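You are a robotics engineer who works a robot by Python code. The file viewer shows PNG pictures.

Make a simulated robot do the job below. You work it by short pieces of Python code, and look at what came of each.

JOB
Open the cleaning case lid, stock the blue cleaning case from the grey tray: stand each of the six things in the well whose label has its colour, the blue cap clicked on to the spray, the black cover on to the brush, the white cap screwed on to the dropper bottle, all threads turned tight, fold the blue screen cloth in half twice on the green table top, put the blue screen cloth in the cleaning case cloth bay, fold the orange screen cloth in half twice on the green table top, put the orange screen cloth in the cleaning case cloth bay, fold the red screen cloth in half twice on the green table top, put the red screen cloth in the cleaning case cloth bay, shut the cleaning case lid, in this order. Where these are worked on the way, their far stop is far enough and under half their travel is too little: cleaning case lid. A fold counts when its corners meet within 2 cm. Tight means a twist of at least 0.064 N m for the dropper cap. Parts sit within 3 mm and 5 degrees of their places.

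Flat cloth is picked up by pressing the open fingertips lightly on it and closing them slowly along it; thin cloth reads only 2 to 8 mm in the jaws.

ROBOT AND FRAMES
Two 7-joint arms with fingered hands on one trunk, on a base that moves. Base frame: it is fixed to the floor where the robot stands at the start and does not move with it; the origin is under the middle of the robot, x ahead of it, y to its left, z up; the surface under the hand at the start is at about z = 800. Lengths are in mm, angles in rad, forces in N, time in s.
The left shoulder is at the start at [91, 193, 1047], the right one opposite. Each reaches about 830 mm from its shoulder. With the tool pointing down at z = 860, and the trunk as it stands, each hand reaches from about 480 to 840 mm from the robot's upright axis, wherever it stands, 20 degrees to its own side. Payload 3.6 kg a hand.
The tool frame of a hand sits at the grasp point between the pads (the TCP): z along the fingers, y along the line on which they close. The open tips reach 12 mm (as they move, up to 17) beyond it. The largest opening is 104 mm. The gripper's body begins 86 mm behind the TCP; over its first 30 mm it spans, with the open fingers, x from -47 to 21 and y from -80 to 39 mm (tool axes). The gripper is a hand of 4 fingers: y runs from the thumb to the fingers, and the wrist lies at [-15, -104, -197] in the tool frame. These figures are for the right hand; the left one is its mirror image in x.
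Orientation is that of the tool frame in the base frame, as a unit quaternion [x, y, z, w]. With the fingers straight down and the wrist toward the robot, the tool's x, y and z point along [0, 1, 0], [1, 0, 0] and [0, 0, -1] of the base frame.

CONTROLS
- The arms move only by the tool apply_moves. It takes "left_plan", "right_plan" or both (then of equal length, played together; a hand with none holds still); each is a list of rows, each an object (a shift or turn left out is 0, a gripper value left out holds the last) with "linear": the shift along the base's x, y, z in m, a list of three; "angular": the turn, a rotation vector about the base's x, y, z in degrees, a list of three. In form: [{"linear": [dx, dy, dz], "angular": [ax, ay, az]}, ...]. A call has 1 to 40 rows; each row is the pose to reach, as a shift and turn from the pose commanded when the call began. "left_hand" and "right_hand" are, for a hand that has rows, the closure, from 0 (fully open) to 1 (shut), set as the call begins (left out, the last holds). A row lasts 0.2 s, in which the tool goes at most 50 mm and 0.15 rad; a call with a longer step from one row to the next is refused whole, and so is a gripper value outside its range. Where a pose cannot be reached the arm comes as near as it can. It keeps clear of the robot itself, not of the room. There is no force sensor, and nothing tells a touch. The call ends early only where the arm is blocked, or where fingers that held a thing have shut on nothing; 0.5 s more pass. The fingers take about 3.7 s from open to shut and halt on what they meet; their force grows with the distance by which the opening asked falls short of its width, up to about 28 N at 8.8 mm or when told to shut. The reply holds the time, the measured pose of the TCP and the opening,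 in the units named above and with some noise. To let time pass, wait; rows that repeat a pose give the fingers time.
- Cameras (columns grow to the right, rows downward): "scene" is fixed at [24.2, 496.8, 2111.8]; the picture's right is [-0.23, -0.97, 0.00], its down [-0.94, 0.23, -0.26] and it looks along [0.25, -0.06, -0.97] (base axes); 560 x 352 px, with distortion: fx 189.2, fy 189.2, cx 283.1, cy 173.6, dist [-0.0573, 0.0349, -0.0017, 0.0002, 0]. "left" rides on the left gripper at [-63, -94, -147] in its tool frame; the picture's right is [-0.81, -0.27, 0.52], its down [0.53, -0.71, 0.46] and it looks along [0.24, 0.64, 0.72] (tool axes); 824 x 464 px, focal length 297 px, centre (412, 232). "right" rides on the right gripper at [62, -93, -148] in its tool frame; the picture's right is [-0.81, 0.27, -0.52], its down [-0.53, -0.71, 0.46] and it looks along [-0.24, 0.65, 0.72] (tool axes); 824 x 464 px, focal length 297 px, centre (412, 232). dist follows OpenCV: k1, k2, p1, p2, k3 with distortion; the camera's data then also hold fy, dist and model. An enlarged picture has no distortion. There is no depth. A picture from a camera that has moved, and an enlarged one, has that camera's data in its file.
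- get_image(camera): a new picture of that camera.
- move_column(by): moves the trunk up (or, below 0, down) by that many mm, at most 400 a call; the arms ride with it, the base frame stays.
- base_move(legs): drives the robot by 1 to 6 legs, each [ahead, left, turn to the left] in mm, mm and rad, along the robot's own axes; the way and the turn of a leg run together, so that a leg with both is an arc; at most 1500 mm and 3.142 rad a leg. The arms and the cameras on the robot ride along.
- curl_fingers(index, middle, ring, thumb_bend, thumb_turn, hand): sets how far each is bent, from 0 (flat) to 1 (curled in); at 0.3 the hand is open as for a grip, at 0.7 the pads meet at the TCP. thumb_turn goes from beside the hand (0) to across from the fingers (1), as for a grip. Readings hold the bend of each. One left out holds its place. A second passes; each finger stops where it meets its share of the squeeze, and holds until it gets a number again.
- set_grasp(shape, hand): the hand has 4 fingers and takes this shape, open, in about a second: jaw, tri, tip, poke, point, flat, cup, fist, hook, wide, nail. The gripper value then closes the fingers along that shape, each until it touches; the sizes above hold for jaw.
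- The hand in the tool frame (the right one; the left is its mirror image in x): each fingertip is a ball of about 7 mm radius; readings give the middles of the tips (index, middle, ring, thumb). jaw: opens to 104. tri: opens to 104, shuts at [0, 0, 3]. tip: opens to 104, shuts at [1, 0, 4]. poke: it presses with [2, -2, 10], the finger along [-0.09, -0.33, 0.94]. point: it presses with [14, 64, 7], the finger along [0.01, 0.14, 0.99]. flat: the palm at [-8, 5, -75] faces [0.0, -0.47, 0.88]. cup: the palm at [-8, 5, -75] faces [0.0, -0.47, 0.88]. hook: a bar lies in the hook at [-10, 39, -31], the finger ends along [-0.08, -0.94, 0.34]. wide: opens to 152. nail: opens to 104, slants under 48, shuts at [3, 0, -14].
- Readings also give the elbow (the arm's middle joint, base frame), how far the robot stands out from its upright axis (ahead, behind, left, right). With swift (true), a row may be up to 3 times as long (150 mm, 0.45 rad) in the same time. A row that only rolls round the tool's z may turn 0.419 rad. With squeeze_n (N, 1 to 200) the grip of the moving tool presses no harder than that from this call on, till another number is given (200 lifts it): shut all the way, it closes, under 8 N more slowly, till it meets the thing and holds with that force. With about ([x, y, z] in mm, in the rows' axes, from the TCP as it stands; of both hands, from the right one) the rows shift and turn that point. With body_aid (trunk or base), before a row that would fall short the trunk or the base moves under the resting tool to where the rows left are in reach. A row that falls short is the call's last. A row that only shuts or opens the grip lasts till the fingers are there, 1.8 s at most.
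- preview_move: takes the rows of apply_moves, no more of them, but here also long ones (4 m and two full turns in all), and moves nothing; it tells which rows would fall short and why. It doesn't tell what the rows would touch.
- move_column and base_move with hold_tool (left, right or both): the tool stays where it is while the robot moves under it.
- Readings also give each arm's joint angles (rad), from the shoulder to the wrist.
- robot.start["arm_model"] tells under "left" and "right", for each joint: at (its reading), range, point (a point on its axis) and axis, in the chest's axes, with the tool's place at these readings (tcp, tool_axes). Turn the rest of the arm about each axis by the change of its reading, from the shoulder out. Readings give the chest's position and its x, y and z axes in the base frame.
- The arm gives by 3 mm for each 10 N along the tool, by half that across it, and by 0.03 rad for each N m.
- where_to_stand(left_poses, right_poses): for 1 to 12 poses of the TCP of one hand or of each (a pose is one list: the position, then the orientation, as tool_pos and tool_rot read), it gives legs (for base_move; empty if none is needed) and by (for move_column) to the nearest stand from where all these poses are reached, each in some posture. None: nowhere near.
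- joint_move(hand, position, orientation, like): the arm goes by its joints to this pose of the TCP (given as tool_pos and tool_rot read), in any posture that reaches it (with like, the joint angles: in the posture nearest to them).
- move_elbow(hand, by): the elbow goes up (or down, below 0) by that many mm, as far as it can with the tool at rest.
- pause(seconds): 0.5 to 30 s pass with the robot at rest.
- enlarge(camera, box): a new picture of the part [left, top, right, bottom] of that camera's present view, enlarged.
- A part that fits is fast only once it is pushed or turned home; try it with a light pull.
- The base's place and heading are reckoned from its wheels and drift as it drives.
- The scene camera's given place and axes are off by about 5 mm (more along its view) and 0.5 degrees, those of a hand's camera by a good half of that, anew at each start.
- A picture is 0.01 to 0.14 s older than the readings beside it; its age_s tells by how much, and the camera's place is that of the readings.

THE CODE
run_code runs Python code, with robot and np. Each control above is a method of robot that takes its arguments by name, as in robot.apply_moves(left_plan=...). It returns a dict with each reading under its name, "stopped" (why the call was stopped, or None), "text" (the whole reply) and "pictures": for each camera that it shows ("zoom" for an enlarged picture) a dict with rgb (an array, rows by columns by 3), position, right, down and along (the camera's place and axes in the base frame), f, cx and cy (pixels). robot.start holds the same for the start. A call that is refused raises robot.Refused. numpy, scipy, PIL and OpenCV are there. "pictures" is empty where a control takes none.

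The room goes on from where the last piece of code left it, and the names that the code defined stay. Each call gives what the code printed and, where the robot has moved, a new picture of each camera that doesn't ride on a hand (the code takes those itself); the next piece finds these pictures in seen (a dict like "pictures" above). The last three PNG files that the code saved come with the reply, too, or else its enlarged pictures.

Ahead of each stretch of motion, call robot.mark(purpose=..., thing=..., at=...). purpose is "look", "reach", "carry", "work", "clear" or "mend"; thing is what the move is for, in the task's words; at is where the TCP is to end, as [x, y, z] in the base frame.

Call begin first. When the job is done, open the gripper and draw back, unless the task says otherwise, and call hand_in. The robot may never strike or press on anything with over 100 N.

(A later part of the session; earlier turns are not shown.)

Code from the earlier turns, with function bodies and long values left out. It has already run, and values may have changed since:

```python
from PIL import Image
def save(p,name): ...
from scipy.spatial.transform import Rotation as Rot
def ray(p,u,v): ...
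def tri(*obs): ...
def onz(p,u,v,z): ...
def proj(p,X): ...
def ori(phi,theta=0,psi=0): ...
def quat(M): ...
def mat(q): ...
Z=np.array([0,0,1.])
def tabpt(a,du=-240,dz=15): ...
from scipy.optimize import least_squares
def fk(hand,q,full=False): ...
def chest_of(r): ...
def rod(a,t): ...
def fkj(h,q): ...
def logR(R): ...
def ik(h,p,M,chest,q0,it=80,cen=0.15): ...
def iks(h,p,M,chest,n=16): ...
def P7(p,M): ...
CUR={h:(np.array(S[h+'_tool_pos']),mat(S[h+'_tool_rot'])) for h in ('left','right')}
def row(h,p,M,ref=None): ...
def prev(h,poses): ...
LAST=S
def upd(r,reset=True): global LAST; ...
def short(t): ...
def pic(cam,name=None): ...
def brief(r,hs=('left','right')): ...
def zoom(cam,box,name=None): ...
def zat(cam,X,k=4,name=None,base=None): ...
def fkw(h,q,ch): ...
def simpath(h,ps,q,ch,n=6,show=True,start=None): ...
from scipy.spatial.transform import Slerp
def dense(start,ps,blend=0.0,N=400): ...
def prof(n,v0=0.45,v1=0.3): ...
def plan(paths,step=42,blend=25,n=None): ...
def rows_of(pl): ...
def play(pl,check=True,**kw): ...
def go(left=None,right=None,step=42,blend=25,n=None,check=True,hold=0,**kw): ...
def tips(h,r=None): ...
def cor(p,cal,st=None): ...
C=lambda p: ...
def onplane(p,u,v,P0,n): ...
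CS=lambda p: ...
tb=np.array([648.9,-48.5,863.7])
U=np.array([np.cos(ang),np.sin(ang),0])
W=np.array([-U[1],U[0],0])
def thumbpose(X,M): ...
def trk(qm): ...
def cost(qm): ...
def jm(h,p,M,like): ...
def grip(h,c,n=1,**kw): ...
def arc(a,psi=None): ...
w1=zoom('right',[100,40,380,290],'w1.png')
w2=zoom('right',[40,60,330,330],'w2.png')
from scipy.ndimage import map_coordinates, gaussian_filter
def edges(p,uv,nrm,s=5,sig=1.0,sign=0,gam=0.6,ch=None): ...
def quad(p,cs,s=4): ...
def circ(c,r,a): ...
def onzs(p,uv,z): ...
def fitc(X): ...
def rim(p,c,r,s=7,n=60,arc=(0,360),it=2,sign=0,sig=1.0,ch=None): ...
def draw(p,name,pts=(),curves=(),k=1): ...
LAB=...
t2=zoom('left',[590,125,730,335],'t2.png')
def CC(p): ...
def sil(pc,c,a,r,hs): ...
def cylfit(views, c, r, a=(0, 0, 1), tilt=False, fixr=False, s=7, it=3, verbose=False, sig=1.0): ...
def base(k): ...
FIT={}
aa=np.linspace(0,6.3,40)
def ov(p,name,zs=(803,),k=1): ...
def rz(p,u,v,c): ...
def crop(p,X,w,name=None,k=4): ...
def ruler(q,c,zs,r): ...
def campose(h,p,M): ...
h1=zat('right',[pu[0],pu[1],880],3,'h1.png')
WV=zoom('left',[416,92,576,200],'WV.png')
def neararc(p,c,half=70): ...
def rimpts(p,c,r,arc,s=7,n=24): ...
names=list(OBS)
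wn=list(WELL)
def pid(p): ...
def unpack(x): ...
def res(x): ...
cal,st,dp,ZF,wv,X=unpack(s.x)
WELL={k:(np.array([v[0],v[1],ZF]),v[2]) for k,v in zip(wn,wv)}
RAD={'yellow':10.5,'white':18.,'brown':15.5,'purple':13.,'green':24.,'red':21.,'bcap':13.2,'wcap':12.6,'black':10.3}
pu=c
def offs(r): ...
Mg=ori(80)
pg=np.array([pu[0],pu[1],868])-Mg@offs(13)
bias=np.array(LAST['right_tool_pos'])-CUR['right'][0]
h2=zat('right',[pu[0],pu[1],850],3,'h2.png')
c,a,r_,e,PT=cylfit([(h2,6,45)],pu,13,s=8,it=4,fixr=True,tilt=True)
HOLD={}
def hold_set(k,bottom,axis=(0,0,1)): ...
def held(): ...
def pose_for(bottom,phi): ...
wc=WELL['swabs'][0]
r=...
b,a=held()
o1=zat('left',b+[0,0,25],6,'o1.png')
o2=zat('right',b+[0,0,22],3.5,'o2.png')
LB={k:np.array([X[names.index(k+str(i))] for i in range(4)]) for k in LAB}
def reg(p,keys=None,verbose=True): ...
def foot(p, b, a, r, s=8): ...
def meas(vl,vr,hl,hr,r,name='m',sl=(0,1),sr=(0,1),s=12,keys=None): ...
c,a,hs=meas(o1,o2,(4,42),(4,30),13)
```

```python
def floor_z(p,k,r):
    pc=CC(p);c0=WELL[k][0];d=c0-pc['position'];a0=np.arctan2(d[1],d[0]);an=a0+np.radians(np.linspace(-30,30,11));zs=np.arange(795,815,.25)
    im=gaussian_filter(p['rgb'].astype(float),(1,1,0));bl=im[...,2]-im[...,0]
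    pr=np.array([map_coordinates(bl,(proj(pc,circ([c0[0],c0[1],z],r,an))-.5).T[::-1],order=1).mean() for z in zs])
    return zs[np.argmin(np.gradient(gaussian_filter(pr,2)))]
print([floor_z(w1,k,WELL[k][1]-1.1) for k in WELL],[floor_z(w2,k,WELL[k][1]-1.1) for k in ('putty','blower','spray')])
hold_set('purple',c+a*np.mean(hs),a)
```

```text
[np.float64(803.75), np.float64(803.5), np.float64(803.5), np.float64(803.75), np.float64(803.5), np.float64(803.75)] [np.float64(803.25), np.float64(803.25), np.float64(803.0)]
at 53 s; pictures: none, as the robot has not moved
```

```python
def hold_set(k,bottom,axis=(0,0,1)):
    p,M=CUR['right'];HOLD.update(k=k,b=M.T@(np.array(bottom)-p),a=M.T@np.array(axis,float))
def held():
    p,M=CUR['right'];return p+M@HOLD['b'],M@HOLD['a']
hold_set('purple',c+a*np.mean(hs),a)
def seq(ps,**kw): return play({'right':ps},**kw)
def insert(wc,phi,zs=(835,833,829,824,817,810,805,803.2),**kw): return seq([pose_for([wc[0],wc[1],z],phi) for z in zs],**kw)
r=insert(wc,35);print(r['right_fingertips'])
b,a=held()
o1=zat('left',b+[0,0,50],6,'o1.png');o2=zat('right',b+[0,0,40],3.5,'o2.png')
ql=reg(o1);qr=reg(o2)
print(cylfit([(ql,30,45),(qr,28,38)],b,13,a,tilt=False,s=8)[:4])
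print([rim(q,[wc[0],wc[1],z],12.5,s=6,arc=ar)[:2] for z in (884,) for q,ar in ((qr,(40,130)),)])
```

```text
right at [713.7  -6.9 867. ] err [-0.34 -0.1  -0.12] ang [-0.1   0.55  0.07] open 19.8 t 55.1
[[9.0, 14.6, 2.4], [-8.3, 12.9, 2.4], [-24.8, -4.3, -65.8], [0.2, -19.1, 2.9]]
reg left [-0.36  0.72] 113 res 0.23
reg right [ 3.4  -1.63] 66 res 0.43
(array([711.94,  -6.75, 803.2 ]), array([-0.,  0.,  1.]), np.float64(13.005209593549004), np.float64(0.0409891795028674))
[(array([712.46,  -7.55, 884.  ]), np.float64(14.025873076822714))]
at 55 s; pictures: scene, o1.png, o2.png
```

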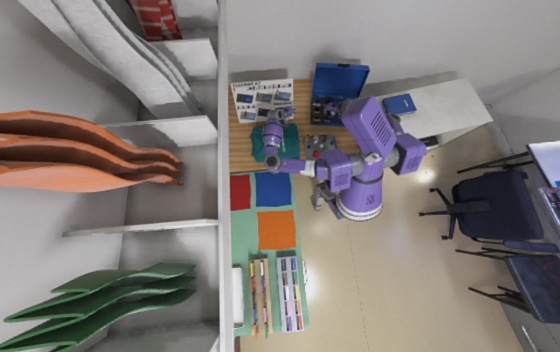

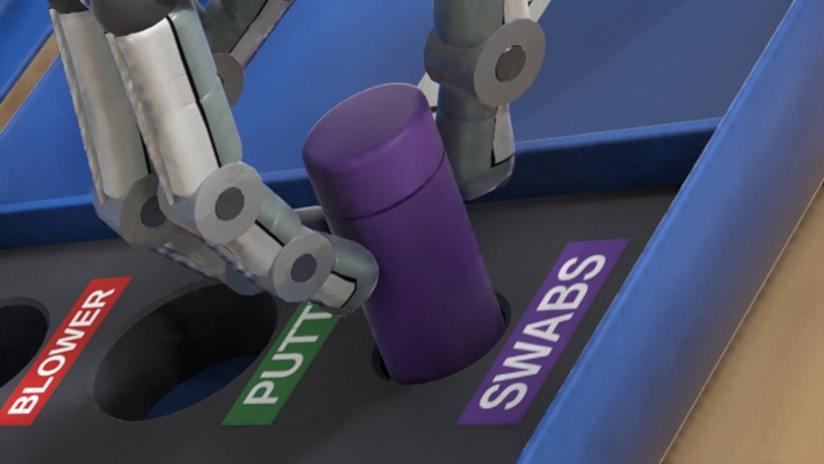

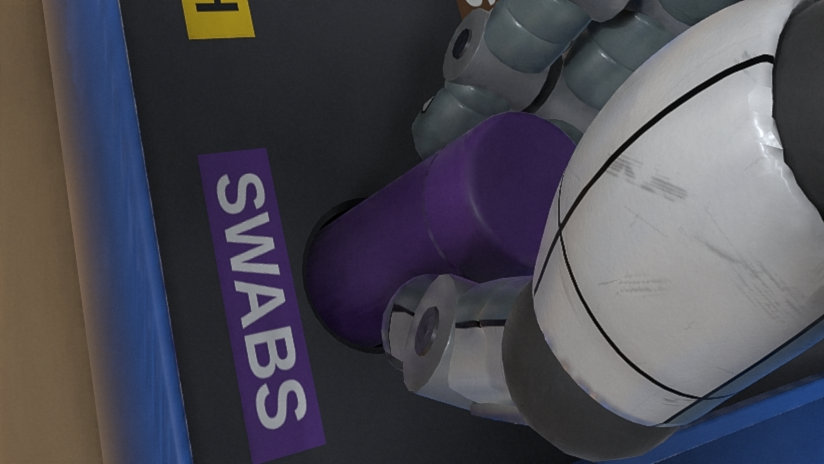

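```python
print('axis at tips',HOLD['b']+HOLD['a']*(3-HOLD['b'][2])/HOLD['a'][2],HOLD['a'])
gr=np.array([437.2,83.8,804.5]);FIT['green']=(gr,24)
Mg=ori(42);pg=np.array([gr[0],gr[1],851])-Mg@np.array([0,-1.0,0])
p,M=CUR['right']
robot.mark(purpose='clear',thing='purple swabs tube',at=(p+[0,0,45]).tolist())
r=play({'right':[(p,M)]},right_hand=0.45)
robot.mark(purpose='reach',thing='green putty tub',at=pg.tolist())
r=go(right=[(p+[0,0,52],M),(pg+[45,-8,68],Mg),(pg+[0,0,35],Mg),(pg,Mg)],blend=18,step=38,right_hand=0.34)
o1=pic('right','o1.png');o2=zat('left',WELL['swabs'][0]+[0,0,25],5,'o2.png')
```

```text
axis at tips [ 0.97 -1.22  3.  ] [-0.02 -0.01 -1.  ]
right at [713.7  -6.7 866.6] err [-0.34  0.1  -0.52] ang [-0.1   0.55  0.07] open 56.7 t 56.8
right at [437.2  85.  850. ] err [-0.74  0.53 -1.  ] ang [-0.01  0.26 -0.16] open 67.1 t 59.8
at 60 s; pictures: scene, o1.png, o2.png
```

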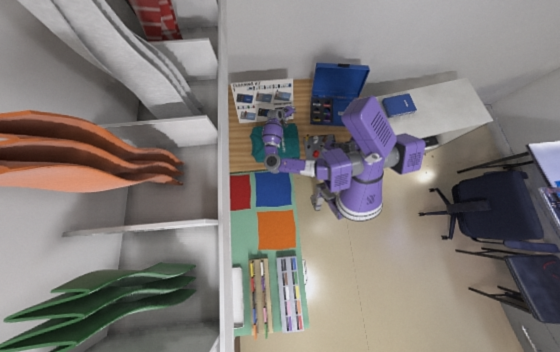

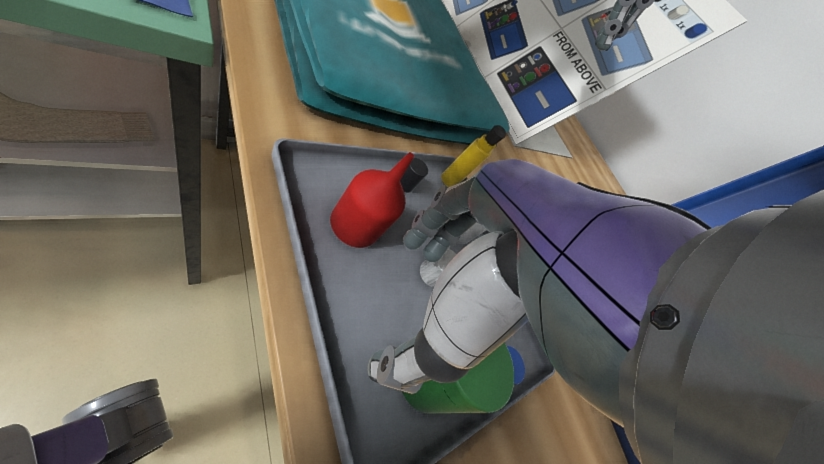

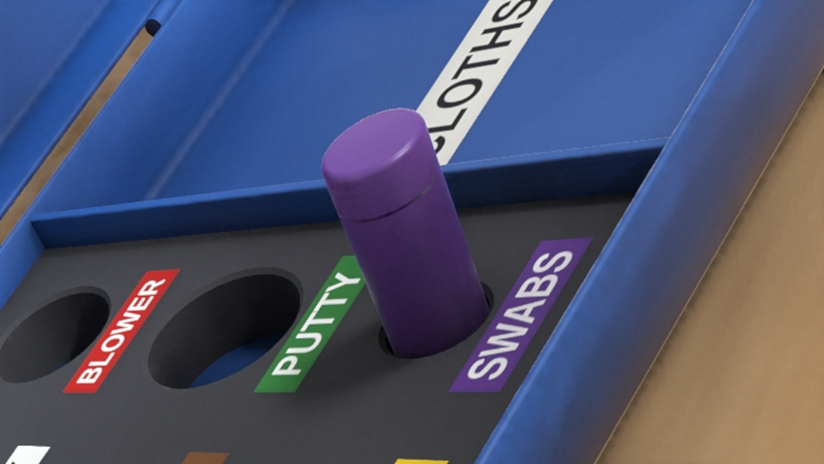

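```python
brief(LAST,['right']);print(LAST['right_fingertips'])
k1=zoom('right',[330,300,600,450],'k1.png')
R9=pic('right');R9['cam']='right'
cv=[proj(C(R9),circ([FIT[k][0][0],FIT[k][0][1],z],RAD[k],aa)) for k in FIT for z in (804.5,828)]
draw(R9,'o1.png',curves=cv,k=1.5)
zs6=zoom('scene',[295,120,345,170],'zs6.png')
print(onz(C(R9),430,390,804.5),onz(C(R9),490,378,862))
```

```text
t 59.8 stopped None
right [437.2, 85.0, 850.0] [0.408, 0.913, -0.001, -0.002] open 67.1 q [1.215, 0.33, -1.576, 2.374, 0.227, -1.621, 1.072] elbow [445.0, -265.0, 972.0]
[[8.8, 40.4, 4.1], [-7.3, 40.6, 3.0], [-25.8, -6.4, -55.0], [0.5, -41.8, 3.1]]
[452.94  23.09 804.5 ] [455.92  24.57 862.  ]
at 60 s; pictures: k1.png, o1.png, zs6.png
```

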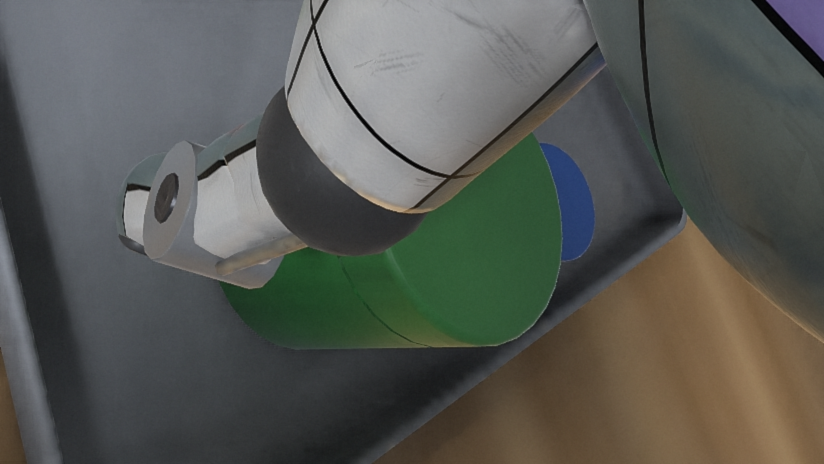

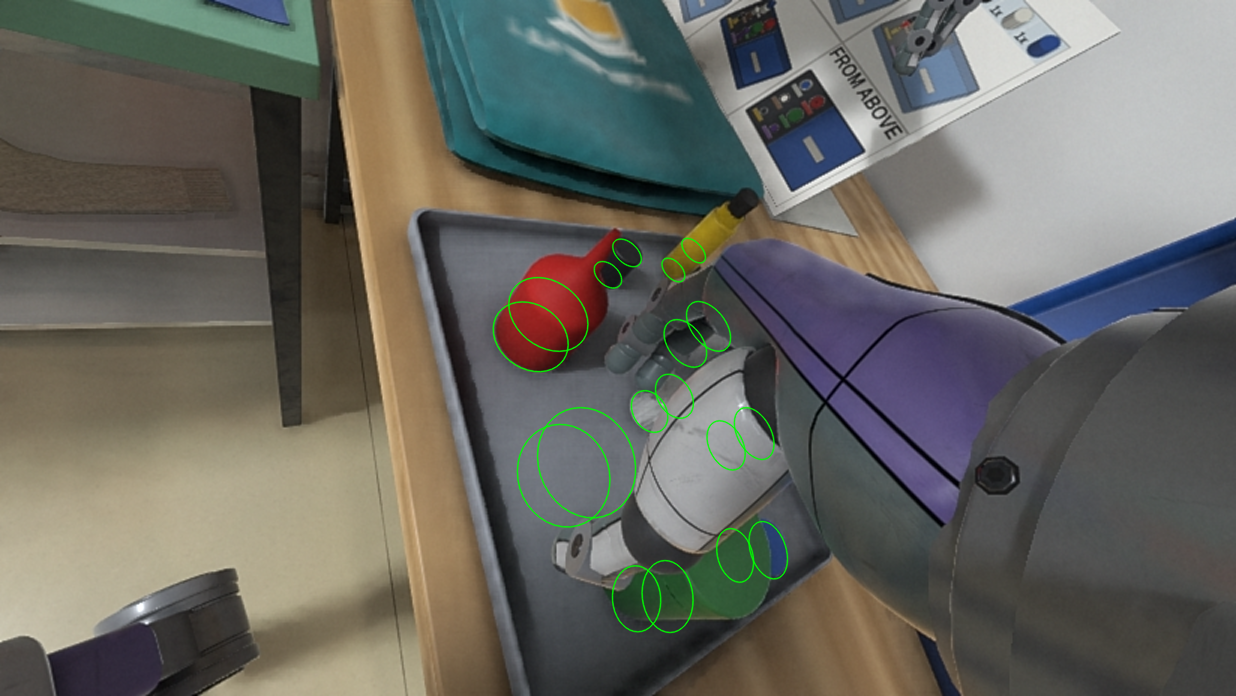

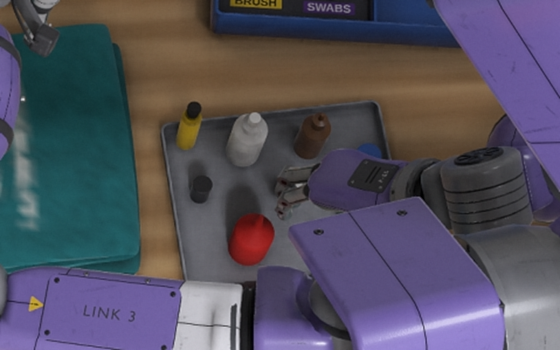

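```python
cg,rg_,pt,sd=rim(k1,[455,24,862],23.5,s=14,arc=(-80,0),it=3,n=30);print(cg,rg_,sd)
c,a,r_,e,PT=cylfit([(k1,10,50,(0,))],[455,24,804.5],24,s=14,fixr=True);print(c,e)
c,a,r_,e,PT=cylfit([(k1,10,50,(1,))],[455,24,804.5],24,s=14,fixr=True);print(c,e)
p,M=CUR['right']
for phi in (42,60,70,75):
    ps=[(p+[0,0,34],M),((456,22,886),ori(phi)),((456,22,851),ori(phi)),((470,20,880),ori(phi)),((520,-10,940),ori(phi))]
    print(phi,prev('right',ps).split('\n')[0][:150])
```

```text
[443.76  33.63 862.  ] 35.6156609409375 0.2886758649077699
Traceback (most recent call last):
  File "code60", line 3, in <module>
    c,a,r_,e,PT=cylfit([(k1,10,50,(0,))],[455,24,804.5],24,s=14,fixr=True);print(c,e)
                ~~~~~~^^^^^^^^^^^^^^^^^^^^^^^^^^^^^^^^^^^^^^^^^^^^^^^^^^^^
  File "code46", line 32, in cylfit
    so=least_squares(f,np.zeros(5),loss='soft_l1',f_scale=0.15);c,a,r=un(so.x)
  File "code46", line 30, in f
    cc,aa,rr=un(x);n=np.cross(D,aa);n/=np.linalg.norm(n,axis=1)[:,None]
                     ~~~~~~~~^^^^^^
ValueError: incompatible dimensions for cross product
(dimension must be 2 or 3)
at 60 s; pictures: none, as the robot has not moved
```

```python
print(fitc(onzs(C(k1),[(535,135),(555,190),(562,250),(550,300),(510,342),(450,335),(410,295),(390,255)],861))[0])
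print(onzs(C(k1),[(220,283),(245,328),(290,348)],804.5))
p,M=CUR['right']
for phi in (42,60,70,80):
    ps=[(p+[0,0,34],M),((456,26,886),ori(phi)),((456,26,851),ori(phi)),((470,20,880),ori(phi)),((520,-10,940),ori(phi))]
    print(phi,prev('right',ps).split('\n')[0][:150])
```

```text
[457.62  31.54  23.22]
[[432.69  32.31 804.5 ]
 [434.17  22.   804.5 ]
 [442.37  13.33 804.5 ]]
42 right hand would fall short: row 2 (row 2: joint 4 at its end (1 is at the shoulder); short by 18.0 mm and 0.0 rad; another posture of the arm reaches
60 every row is in reach
70 every row is in reach
80 every row is in reach
at 60 s; pictures: scene
```

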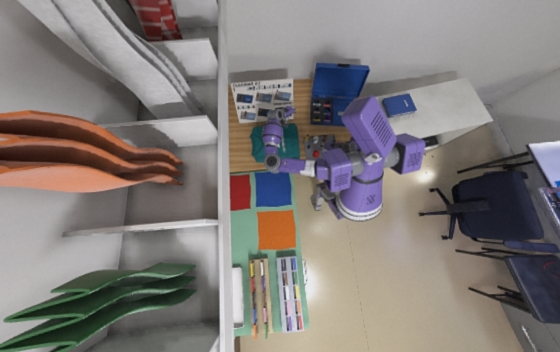

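```python
robot.mark(purpose='mend',thing='green putty tub',at=[457,31,851])
r=go(right=[(p+[0,0,38],M),((457,32,890),ori(68))],blend=10,step=26)
brief(r,['right'])
k2=zat('right',[457,31,840],3,'k2.png')
c,a,r_,e,PT=cylfit([(k2,6,35)],[457,31,804.5],24,s=14,it=4);print(c,r_,e)
print(rim(k2,[c[0],c[1],861],23.5,s=8,arc=(0,110),it=3,n=30)[:2])
draw(k2,'o1.png',PT,[proj(C(k2),circ([c[0],c[1],z],24,aa)) for z in (804.5,861)])
```

```text
right at [457.2  31.9 889.7] err [ 0.2 -0.1 -0.3] ang [-0.11  0.02 -0.26] open 67.1 t 62.0
t 62.0 stopped None
right [457.2, 31.9, 889.7] [0.193, 0.981, -0.001, 0.0] open 67.1 q [1.401, 0.639, -1.44, 2.466, 0.714, -1.239, 0.578] elbow [455.0, -355.0, 1039.0]
Traceback (most recent call last):
  File "code62", line 6, in <module>
    c,a,r_,e,PT=cylfit([(k2,6,35)],[457,31,804.5],24,s=14,it=4);print(c,r_,e)
                ~~~~~~^^^^^^^^^^^^^^^^^^^^^^^^^^^^^^^^^^^^^^^^^
  File "code46", line 32, in cylfit
    so=least_squares(f,np.zeros(5),loss='soft_l1',f_scale=0.15);c,a,r=un(so.x)
  File "code46", line 30, in f
    cc,aa,rr=un(x);n=np.cross(D,aa);n/=np.linalg.norm(n,axis=1)[:,None]
                     ~~~~~~~~^^^^^^
ValueError: incompatible dimensions for cross product
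(dimension must be 2 or 3)
at 62 s; pictures: scene, k2.png
```

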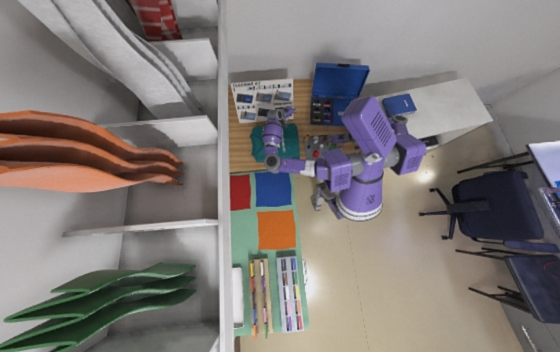

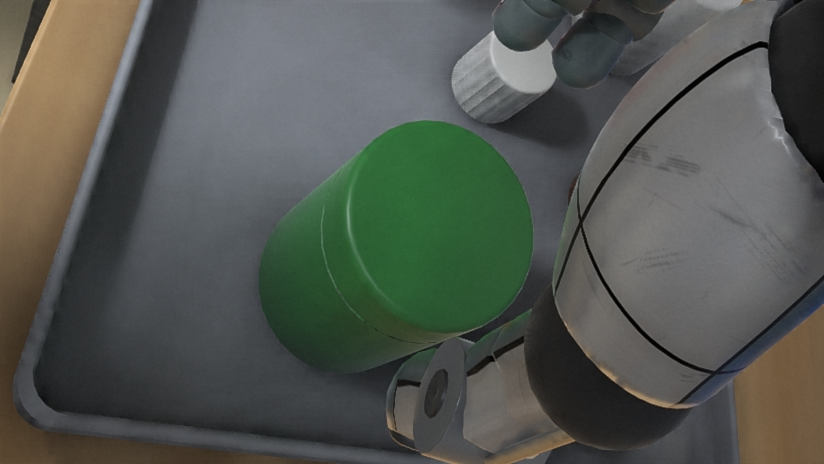

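```python
c,a,r_,e,PT=cylfit([(k2,6,35)],[457,31,804.5],24,s=14,it=4,fixr=True);print(c,r_,e)
print(rim(k2,[c[0],c[1],861.5],23.5,s=12,arc=(-30,110),it=3,n=30)[:2])
draw(k2,'o1.png',PT,[proj(C(k2),circ([c[0],c[1],z],24,aa)) for z in (804.5,861)])
```

```text
[457.72  33.12 804.5 ] 24 0.054315536196076764
(array([456.38,  32.66, 861.5 ]), np.float64(23.619368706873264))
at 62 s; pictures: o1.png
```

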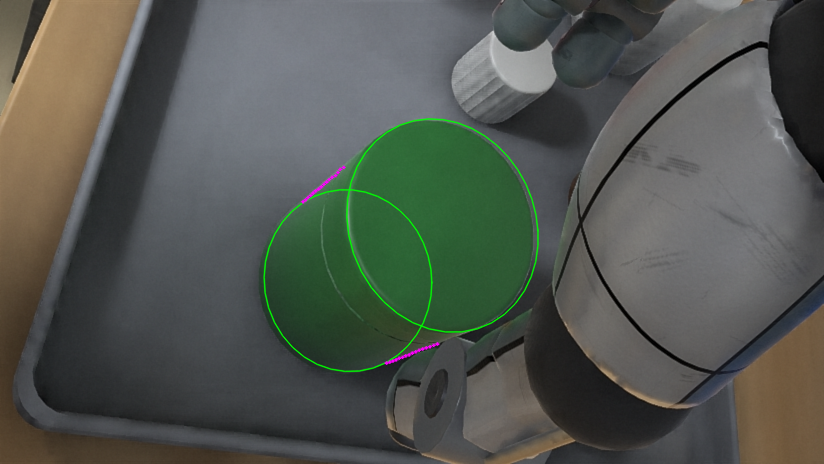

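```python
def plan2(h,ws,blend=15,s0=14):
    # ws: (p,M,step): step is the length of a row near that waypoint
    ps=[(w[0],w[1]) for w in ws];X_,Rs,L=dense(CUR[h],ps,blend)
    P=[CUR[h]]+ps;seg=[max(np.linalg.norm(np.array(P[i+1][0])-P[i][0]),300*Rot.from_matrix(P[i+1][1]@P[i][1].T).magnitude(),1e-3) for i in range(len(ps))]
    s=np.r_[0,np.cumsum(seg)];g=np.linspace(0,L,len(X_));v=np.full(len(g),44.)
    for si,vi in zip(s,[s0]+[w[2] for w in ws]): v=np.minimum(v,np.sqrt(vi**2+2*11*abs(g-si)))
    T=np.r_[0,np.cumsum(np.diff(g)/(.5*(v[1:]+v[:-1])))];n=max(1,int(np.ceil(T[-1])));gs=np.clip(np.interp(np.linspace(0,T[-1],n+1)[1:],T,g),0,L);sl=Slerp(g,Rs)
    return [(np.array([np.interp(x,g,X_[:,k]) for k in range(3)]),sl(min(x,g[-1])).as_matrix()) for x in gs]
def gor(ws,blend=15,s0=14,pre=0,**kw): return play({'right':[CUR['right']]*pre+plan2('right',ws,blend,s0)},**kw)
gr=np.array([456.7,32.8,804.2]);Mg=ori(68);pg=np.array([gr[0],gr[1],851])-Mg@np.array([0.5,-1.0,0])
robot.mark(purpose='reach',thing='green putty tub',at=pg.tolist())
r=gor([(pg+[0,0,22],Mg,16),(pg,Mg,6)],blend=4)
r=grip('right',1.0,squeeze_n=12)
assert 36<r['right_opening']<52
hold_set('green',gr);wc=WELL['putty'][0]
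robot.mark(purpose='carry',thing='green putty tub',at=[wc[0],wc[1],851])
r=gor([(*pose_for([461,29,835],68),24),(*pose_for([520,0,900],62),44),(*pose_for([wc[0]+2,wc[1],904],32),18),(*pose_for([wc[0],wc[1],838],30),6)],blend=14)
print(r['right_fingertips'])
b,a=held()
o1=zat('left',b+[0,0,15],5.5,'o1.png');o2=zat('right',b+[-5,0,5],2.6,'o2.png')
c,a,hs=meas(o1,o2,(4,26),(3,22),24);print('well',wc)
```

```text
right at [457.6  33.6 850.4] err [ 0.06  0.06 -0.6 ] ang [-0.23  0.04 -0.26] open 67.1 t 63.0
right open 40.3 tips [[8.8, 25.7, 3.8], [-8.3, 25.3, 3.4], [-25.7, -7.5, -60.9], [0.2, -31.6, 2.8]] pos [457.6, 33.6, 850.7] t 65.3 
right at [781.7 -27.6 884.2] err [-0.32  0.15 -0.6 ] ang [0.13 0.45 0.1 ] open 39.3 t 68.5
[[8.0, 24.6, 3.9], [-9.4, 23.9, 4.2], [-24.9, -3.6, -65.9], [0.2, -31.6, 2.8]]
reg left [0.14 0.46] 100 res 0.2
reg right [ 3.55 -1.39] 80 res 0.58
foot [778.7  -27.31 838.  ] axis [ 0.6 -0.8] r 24.02 res 0.06 dh [-1.6 -1.6]
well [780.9  -27.82 828.53]
at 69 s; pictures: scene, o2.png, ml.png, mr.png
```

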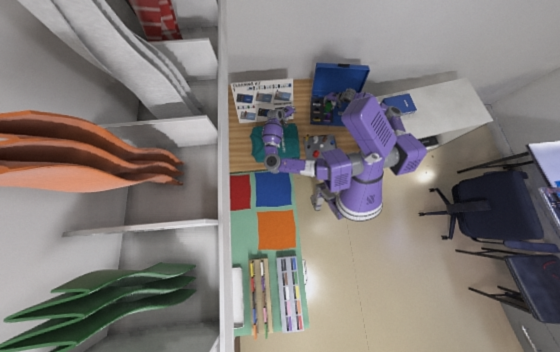

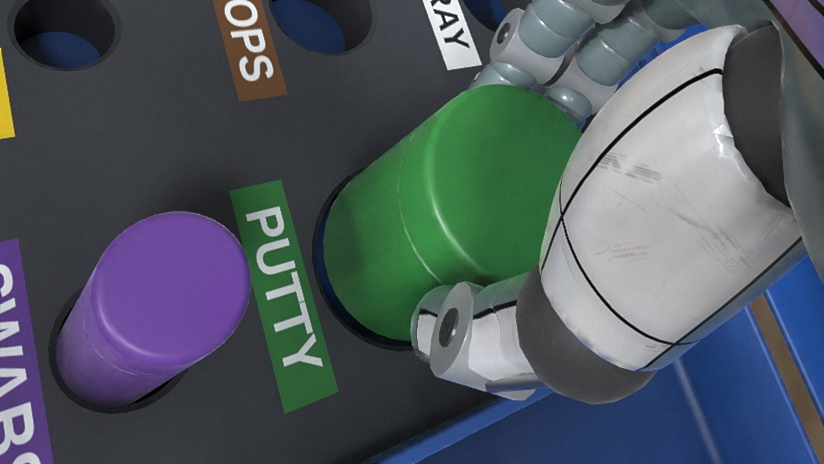

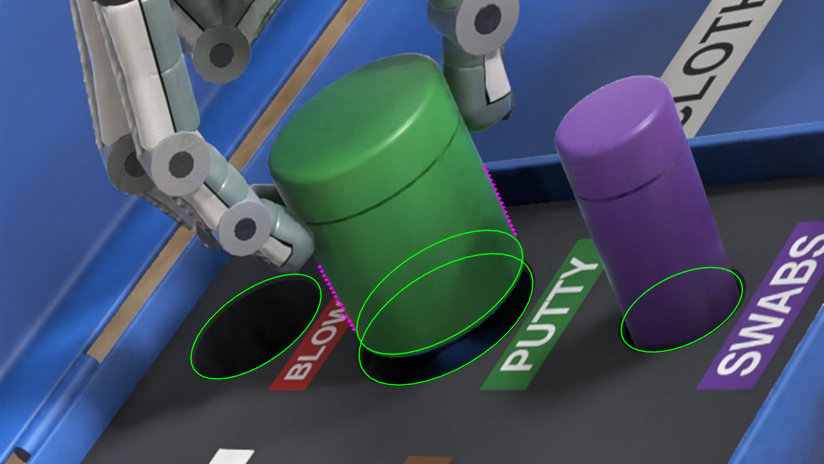

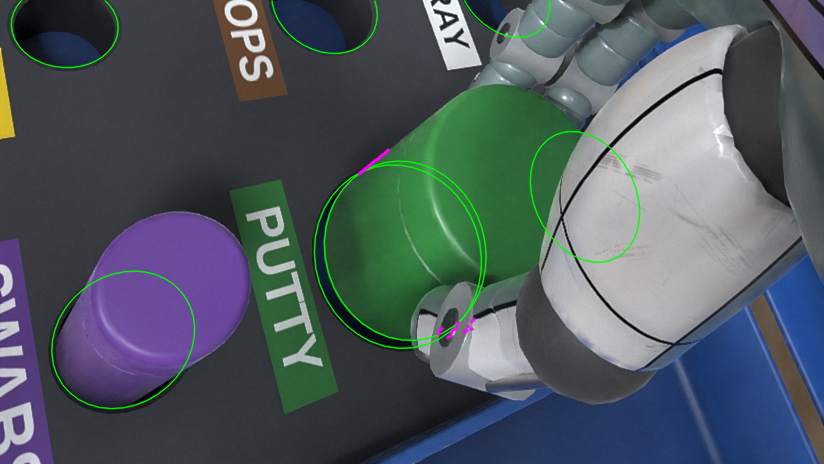

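```python
qq=CC(o2);print([uv.mean(0) for uv,nn in sil(qq,c,a,24,np.linspace(3,20,5))])
TOPSIDE=int(np.argmin([uv.mean(0)[1] for uv,nn in sil(qq,c,a,24,np.linspace(3,20,5))]))
c,a,hs=meas(o1,o2,(2,26),(2,30),24,sr=(TOPSIDE,))
assert np.linalg.norm(c[:2]-[778.7,-27.3])<0.8
hold_set('green',c+a*(np.mean(hs)+0.3),a)
print('axis at tips',HOLD['b']+HOLD['a']*(3-HOLD['b'][2])/HOLD['a'][2],HOLD['a'])
r=insert(wc,30,zs=(835,833,829,824,817,810,805,803.0));print(r['right_fingertips'])
o1=zat('left',wc+[0,0,15],5,'o1.png')
import os
os.remove('ml.png');os.remove('mr.png')
```

```text
[array([451.17, 331.02]), array([368.63, 164.66])]
reg left [0.14 0.46] 100 res 0.2
reg right [ 3.55 -1.39] 80 res 0.58
foot [778.73 -27.38 838.  ] axis [ 0.5 -0.7] r 24.03 res 0.03 dh [-1.6 -1.7]
axis at tips [ 1.33 -2.59  3.  ] [-0.01  0.   -1.  ]
right at [784.  -28.1 851.2] err [ 0.21 -0.47  0.06] ang [-0.21  0.34 -0.16] open 39.5 t 70.4
[[8.0, 24.6, 3.9], [-9.4, 23.9, 4.2], [-24.9, -3.6, -65.9], [0.2, -31.6, 2.8]]
at 70 s; pictures: scene, o1.png
```

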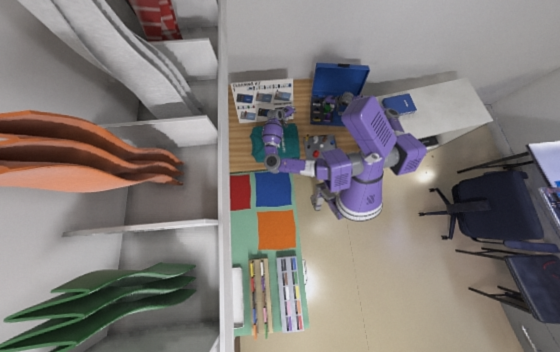

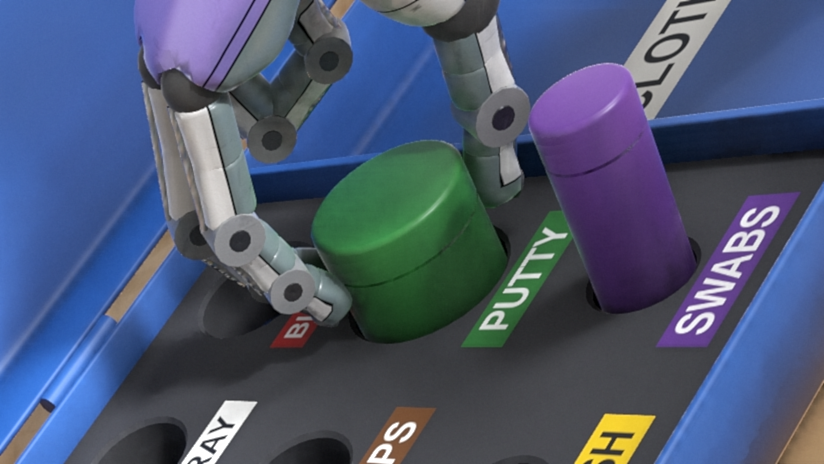

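```python
uw=lambda x:(round(float((x-tb)@U),1),round(float((x-tb)@W),1))
print('foam corners',uw(onz(C(WV),228,89,ZF)),uw(onz(C(WV),734,44,ZF)),uw(onz(C(WV),32,368,ZF)),'divider top',uw(onz(C(WV),219,67,844.5)),uw(onz(C(WV),757,2,844.5)),'left wall top',uw(onz(C(WV),500,435,844.5)))
print('w1',uw(onz(C(w1),534,308,ZF)),uw(onz(C(w1),318,8,ZF)))
rd=np.array([450.0,156.8,804.2]);Mg=ori(50)
p,M=CUR['right']
robot.mark(purpose='clear',thing='green putty tub',at=(p+[0,0,65]).tolist())
r=play({'right':[(p,M)]},right_hand=0.40)
robot.mark(purpose='reach',thing='red blower',at=[rd[0],rd[1],843])
r=gor([(p+[0,0,72],M,28),((rd[0]+6,rd[1]-3,925),Mg,16),((rd[0],rd[1],905),Mg,8)],blend=14)
k2=zat('right',rd+[0,0,35],2.6,'k2.png')
c,a,r_,e,PT=cylfit([(k2,5,30)],rd,21,s=14,it=4,fixr=True);print(c,r_,e)
q=ruler(k2,c,range(815,900,10),24);Image.fromarray(q).save('o1.png');R10=pic('right','R10.png')
```

```text
foam corners (227.4, 12.1) (14.1, 15.6) (225.5, 168.8) divider top (218.4, 18.0) (3.2, 18.4) left wall top (2.8, 180.9)
w1 (223.5, 181.5) (5.7, 180.1)
right at [783.9 -27.9 851.2] err [ 0.11 -0.27  0.06] ang [-0.21  0.34 -0.16] open 63.2 t 71.9
right at [449.6 157.2 904.7] err [-0.4  0.4 -0.3] ang [-0.03  0.25 -0.13] open 62.9 t 75.0
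[448.7 155.5 804.2] 21 0.15956788789838505
at 75 s; pictures: scene, k2.png, o1.png, R10.png
```

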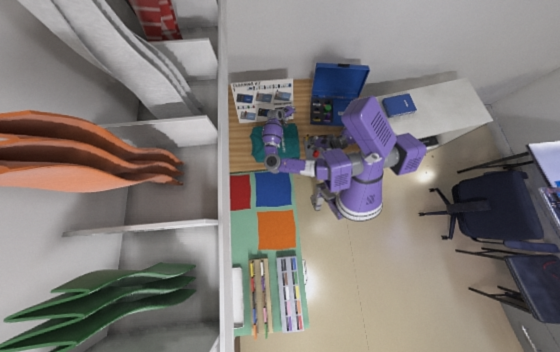

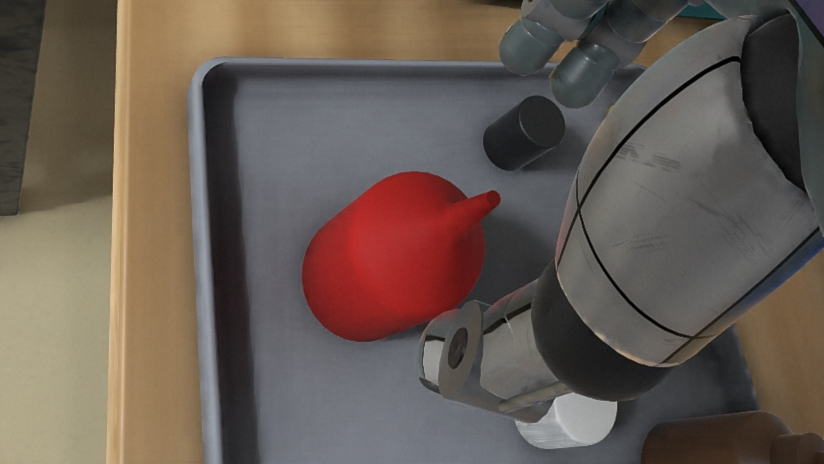

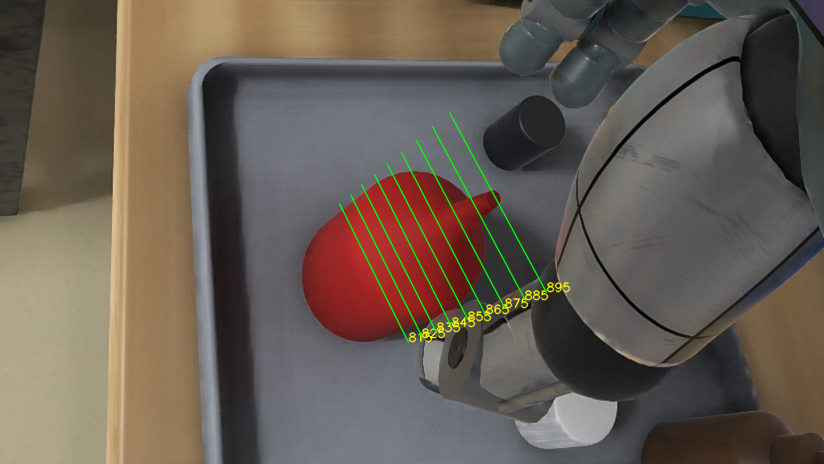

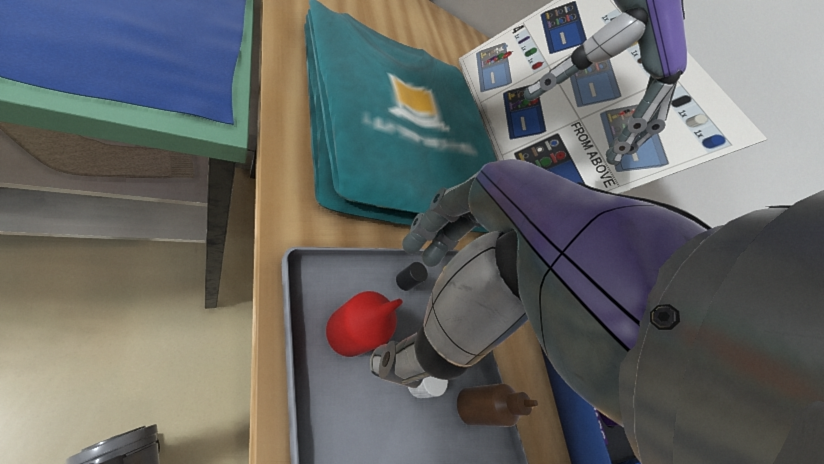

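```python
rd=np.array([449.6,156.4,804.2])
for z in (838,842,846,850,854):
    Q=onzs(C(k2),[(390,175),(412,171),(440,177),(470,200),(484,250),(470,290)],z);print(z,np.hypot(*(Q[:,:2]-rd[:2]).T))
for phi in (35,42,50,58):
  for op in (0,5):
    M=ori(phi);T=WELL['blower'][0]+np.array([[8.5,24.5+op,0],[-9,24+op,0],[0,-26-op,0]])@M.T
    print(phi,op,'back',(223-(T-tb)@U-7).min().round(1),'div',((T-tb)@W-18-7).min().round(1))
```

```text
838 [22.98 24.68 26.56 28.34 26.9  23.86]
842 [22.   23.09 24.4  25.83 24.65 22.38]
846 [21.19 21.63 22.31 23.34 22.43 21.04]
850 [20.57 20.33 20.28 20.84 20.26 19.87]
854 [20.18 19.21 18.35 18.35 18.17 18.9 ]
35 0 back 2.2 div 13.0
35 5 back -0.8 div 9.0
42 0 back 4.0 div 11.2
42 5 back 1.5 div 6.9
50 0 back 6.4 div 9.5
50 5 back 4.5 div 4.9
58 0 back 9.2 div 8.4
58 5 back 7.9 div 3.5
at 75 s; pictures: none, as the robot has not moved
```

```python
Mg=ori(50);pg=np.array([rd[0],rd[1],847])-Mg@np.array([0.8,-2.0,0])
robot.mark(purpose='reach',thing='red blower',at=pg.tolist())
r=gor([(pg+[0,0,35],Mg,22),(pg,Mg,6)],blend=4)
r=grip('right',1.0,squeeze_n=12)
assert 30<r['right_opening']<46
hold_set('red',rd);wc=WELL['blower'][0]
robot.mark(purpose='carry',thing='red blower',at=[wc[0],wc[1],847])
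r=gor([(*pose_for([452,155,850],50),30),(*pose_for([490,138,908],50),40),(*pose_for([wc[0]-2,wc[1],900],48),18),(*pose_for([wc[0],wc[1],838],50),6)],blend=14)
print(r['right_fingertips'])
b,a=held()
o1=zat('left',b+[0,0,20],5.5,'o1.png');o2=zat('right',b+[-15,5,5],2.6,'o2.png')
c,a,hs=meas(o1,o2,(2,24),(2,30),21,sr=(TOPSIDE,));print('well',wc)
```

```text
right at [451.4 157.4 846.4] err [-0.1  -0.02 -0.6 ] ang [-0.03  0.25 -0.13] open 62.9 t 76.2
right open 33.3 tips [[7.6, 20.8, 4.6], [-9.4, 20.0, 4.4], [-24.6, -6.5, -59.6], [0.0, -26.8, 2.9]] pos [451.4, 157.4, 846.6] t 78.1 
right at [851.3 -47.8 880.1] err [-0.12  0.   -0.7 ] ang [-0.03  0.25 -0.39] open 30.9 t 82.0
[[8.1, 20.3, 3.1], [-9.8, 19.6, 4.0], [-25.2, -4.2, -65.9], [0.2, -26.1, 2.6]]
reg left [-0.19  0.38] 63 res 0.33
reg right [ 2.12 -1.01] 75 res 0.43
foot [848.67 -47.4  838.  ] axis [-0.5 -0.4] r 18.93 res 0.03 dh [-0.4 -0.7]
well [849.52 -48.82 828.53]
at 82 s; pictures: scene, o2.png, ml.png, mr.png
```

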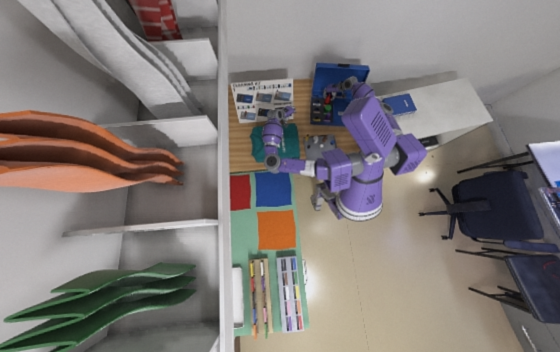

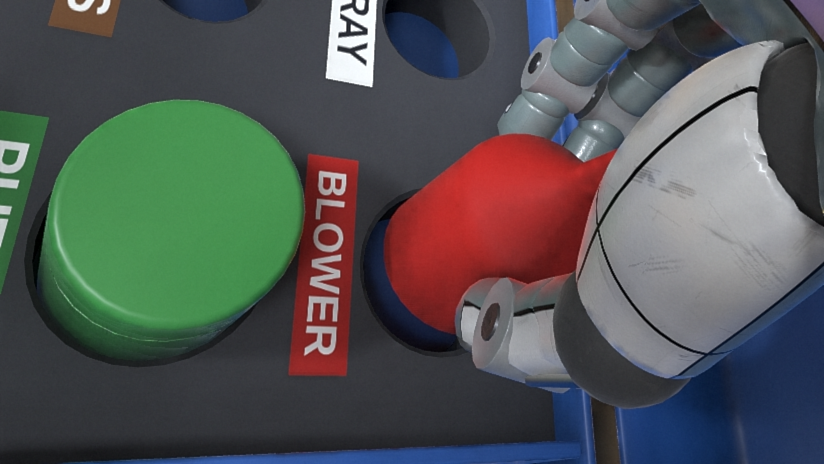

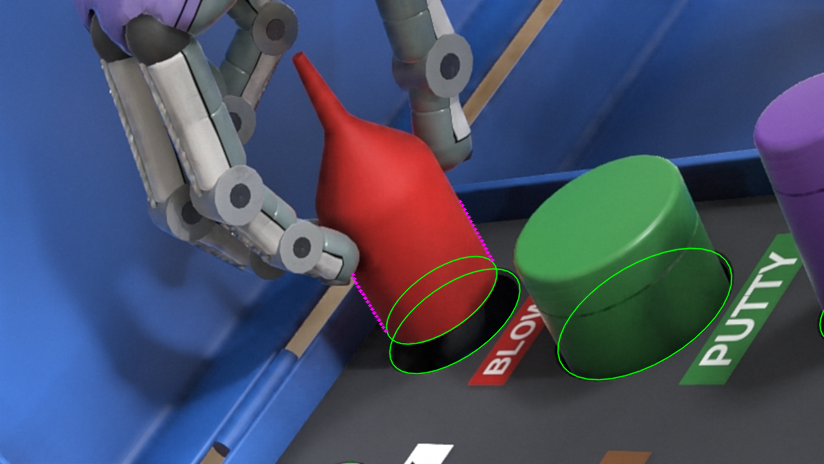

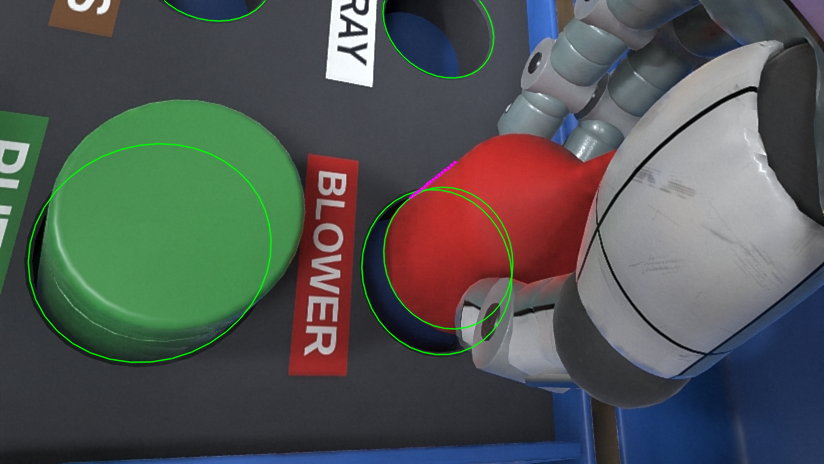

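```python
r=grip('right',1.0,n=3,squeeze_n=4)
o1=zat('left',b+[0,0,20],5.5,'o1.png');o2=zat('right',b+[-15,5,5],2.6,'o2.png')
c,a,hs=meas(o1,o2,(2,24),(2,30),20,sr=(TOPSIDE,));print('well',wc)
qr=reg(o2);print(rim(qr,c+[0,0,.3],20,s=8,arc=(150,250),it=3,n=30)[:2])
```

```text
right open 31.7 tips [[8.8, 23.1, 4.0], [-9.1, 20.8, 4.2], [-25.6, -4.4, -65.3], [-0.5, -27.2, 2.8]] pos [851.2, -47.8, 880.1] t 83.0 
reg left [-0.46  0.53] 66 res 0.29
reg right [ 3.47 -1.23] 75 res 0.33
foot [848.59 -48.11 838.  ] axis [-0.4  0.2] r 19.53 res 0.01 dh [-0.9 -1.3]
well [849.52 -48.82 828.53]
reg right [ 3.47 -1.23] 75 res 0.33
(array([849.88, -47.88, 838.3 ]), np.float64(21.11263040778159))
at 83 s; pictures: scene, o2.png, ml.png, mr.png
```

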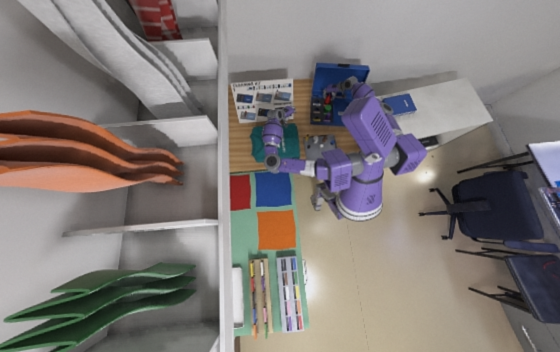

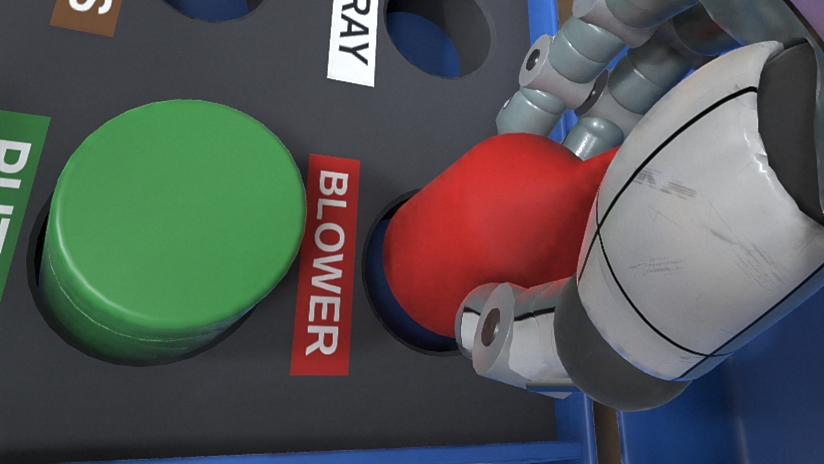

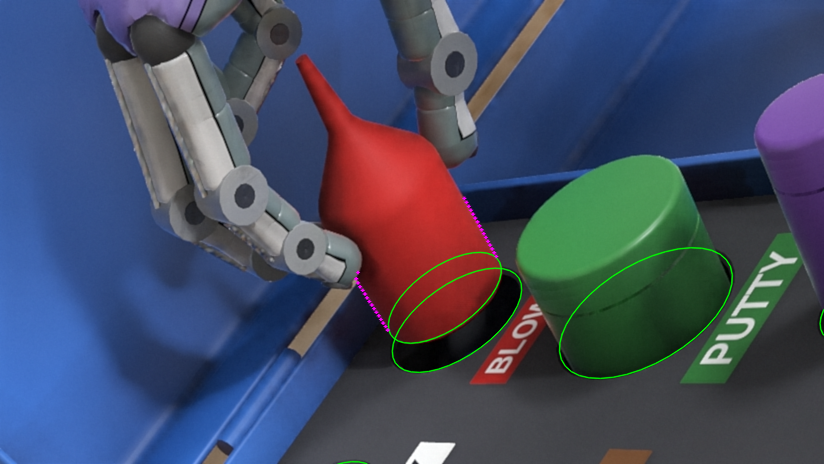

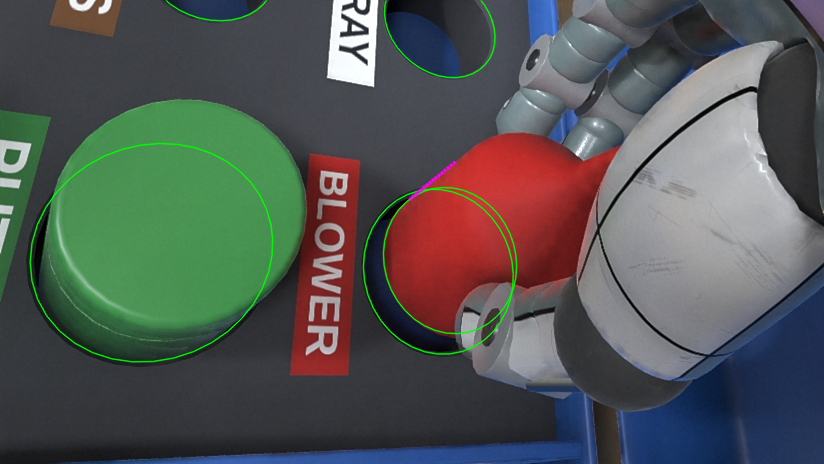

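```python
hold_set('red',[849.2,-48.55,837.6],a)
r=insert(wc,50,zs=(834,831,827,822,816,810,805,803.0));print(r['right_fingertips'])
o1=zat('left',wc+[0,0,25],5,'o1.png');o2=zat('right',wc+[-15,5,5],2.6,'o2.png')
def apex(p,c,uv): return rz(reg(p,verbose=False),*uv,c)
```

```text
right at [851.6 -47.8 846.3] err [-0.43  0.41  0.11] ang [-0.02  0.4  -0.39] open 33.0 t 84.9
[[8.8, 23.1, 4.0], [-9.1, 20.8, 4.2], [-25.0, -4.9, -62.6], [0.0, -28.0, 2.5]]
at 85 s; pictures: scene, o1.png, o2.png
```

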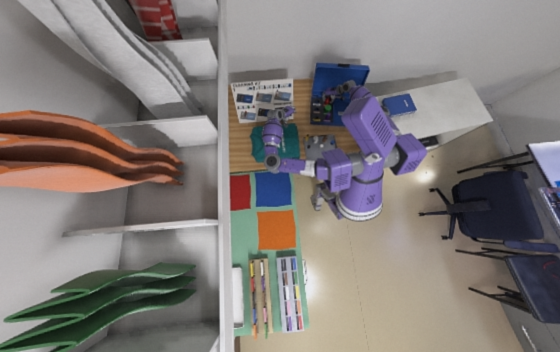

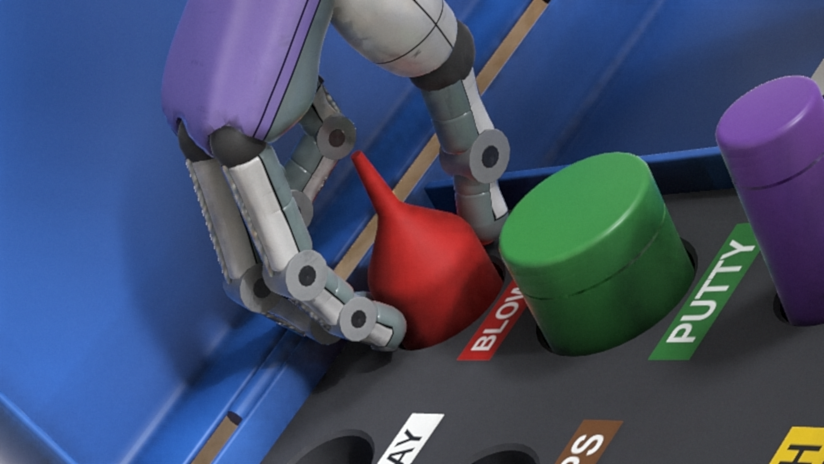

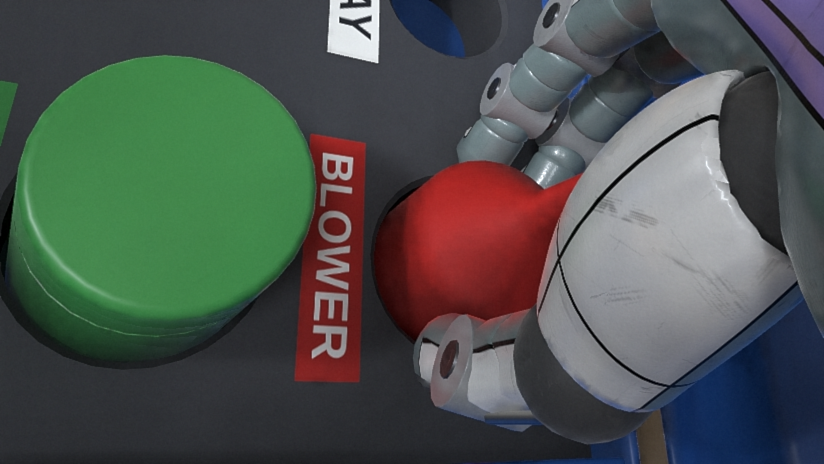

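```python
z_now=apex(o1,wc,(358,155));z_was=rz(k2,495,198,rd);print(z_now,z_was)
assert abs(z_now[1]-z_was[1])<3.5
p,M=CUR['right']
robot.mark(purpose='clear',thing='red blower',at=(p+[0,0,75]).tolist())
r=play({'right':[(p,M)]},right_hand=0.52)
ye=np.array([582.8,187.8,804.2]);Mg=ori(30)
robot.mark(purpose='reach',thing='yellow brush',at=[ye[0],ye[1],852])
r=gor([(p+[0,0,80],M,26),((ye[0]+5,ye[1]-5,925),Mg,16),((ye[0],ye[1],902),Mg,8)],blend=14)
k2=zat('right',ye+[0,0,45],3,'k2.png');k3=zat('left',ye+[0,0,45],3,'k3.png')
c,a,r_,e,PT=cylfit([(k2,5,40),(k3,5,45)],ye,10.5,s=14,it=4);print(c,r_,e)
o1=zat('left',WELL['putty'][0]+[0,0,25],3.5,'o1.png')
```

```text
(0.3, 890.2) (0.1, 893.1)
right at [851.7 -48.1 846. ] err [-0.33  0.11 -0.19] ang [-0.17  0.33 -0.39] open 49.9 t 86.2
right at [582.3 187.6 902.1] err [-0.5 -0.2  0.1] ang [ 0.17  0.3  -0.  ] open 50.2 t 89.4
[583.43 188.33 804.2 ] 10.492830299570345 0.014051151384898652
at 89 s; pictures: scene, k2.png, k3.png, o1.png
```

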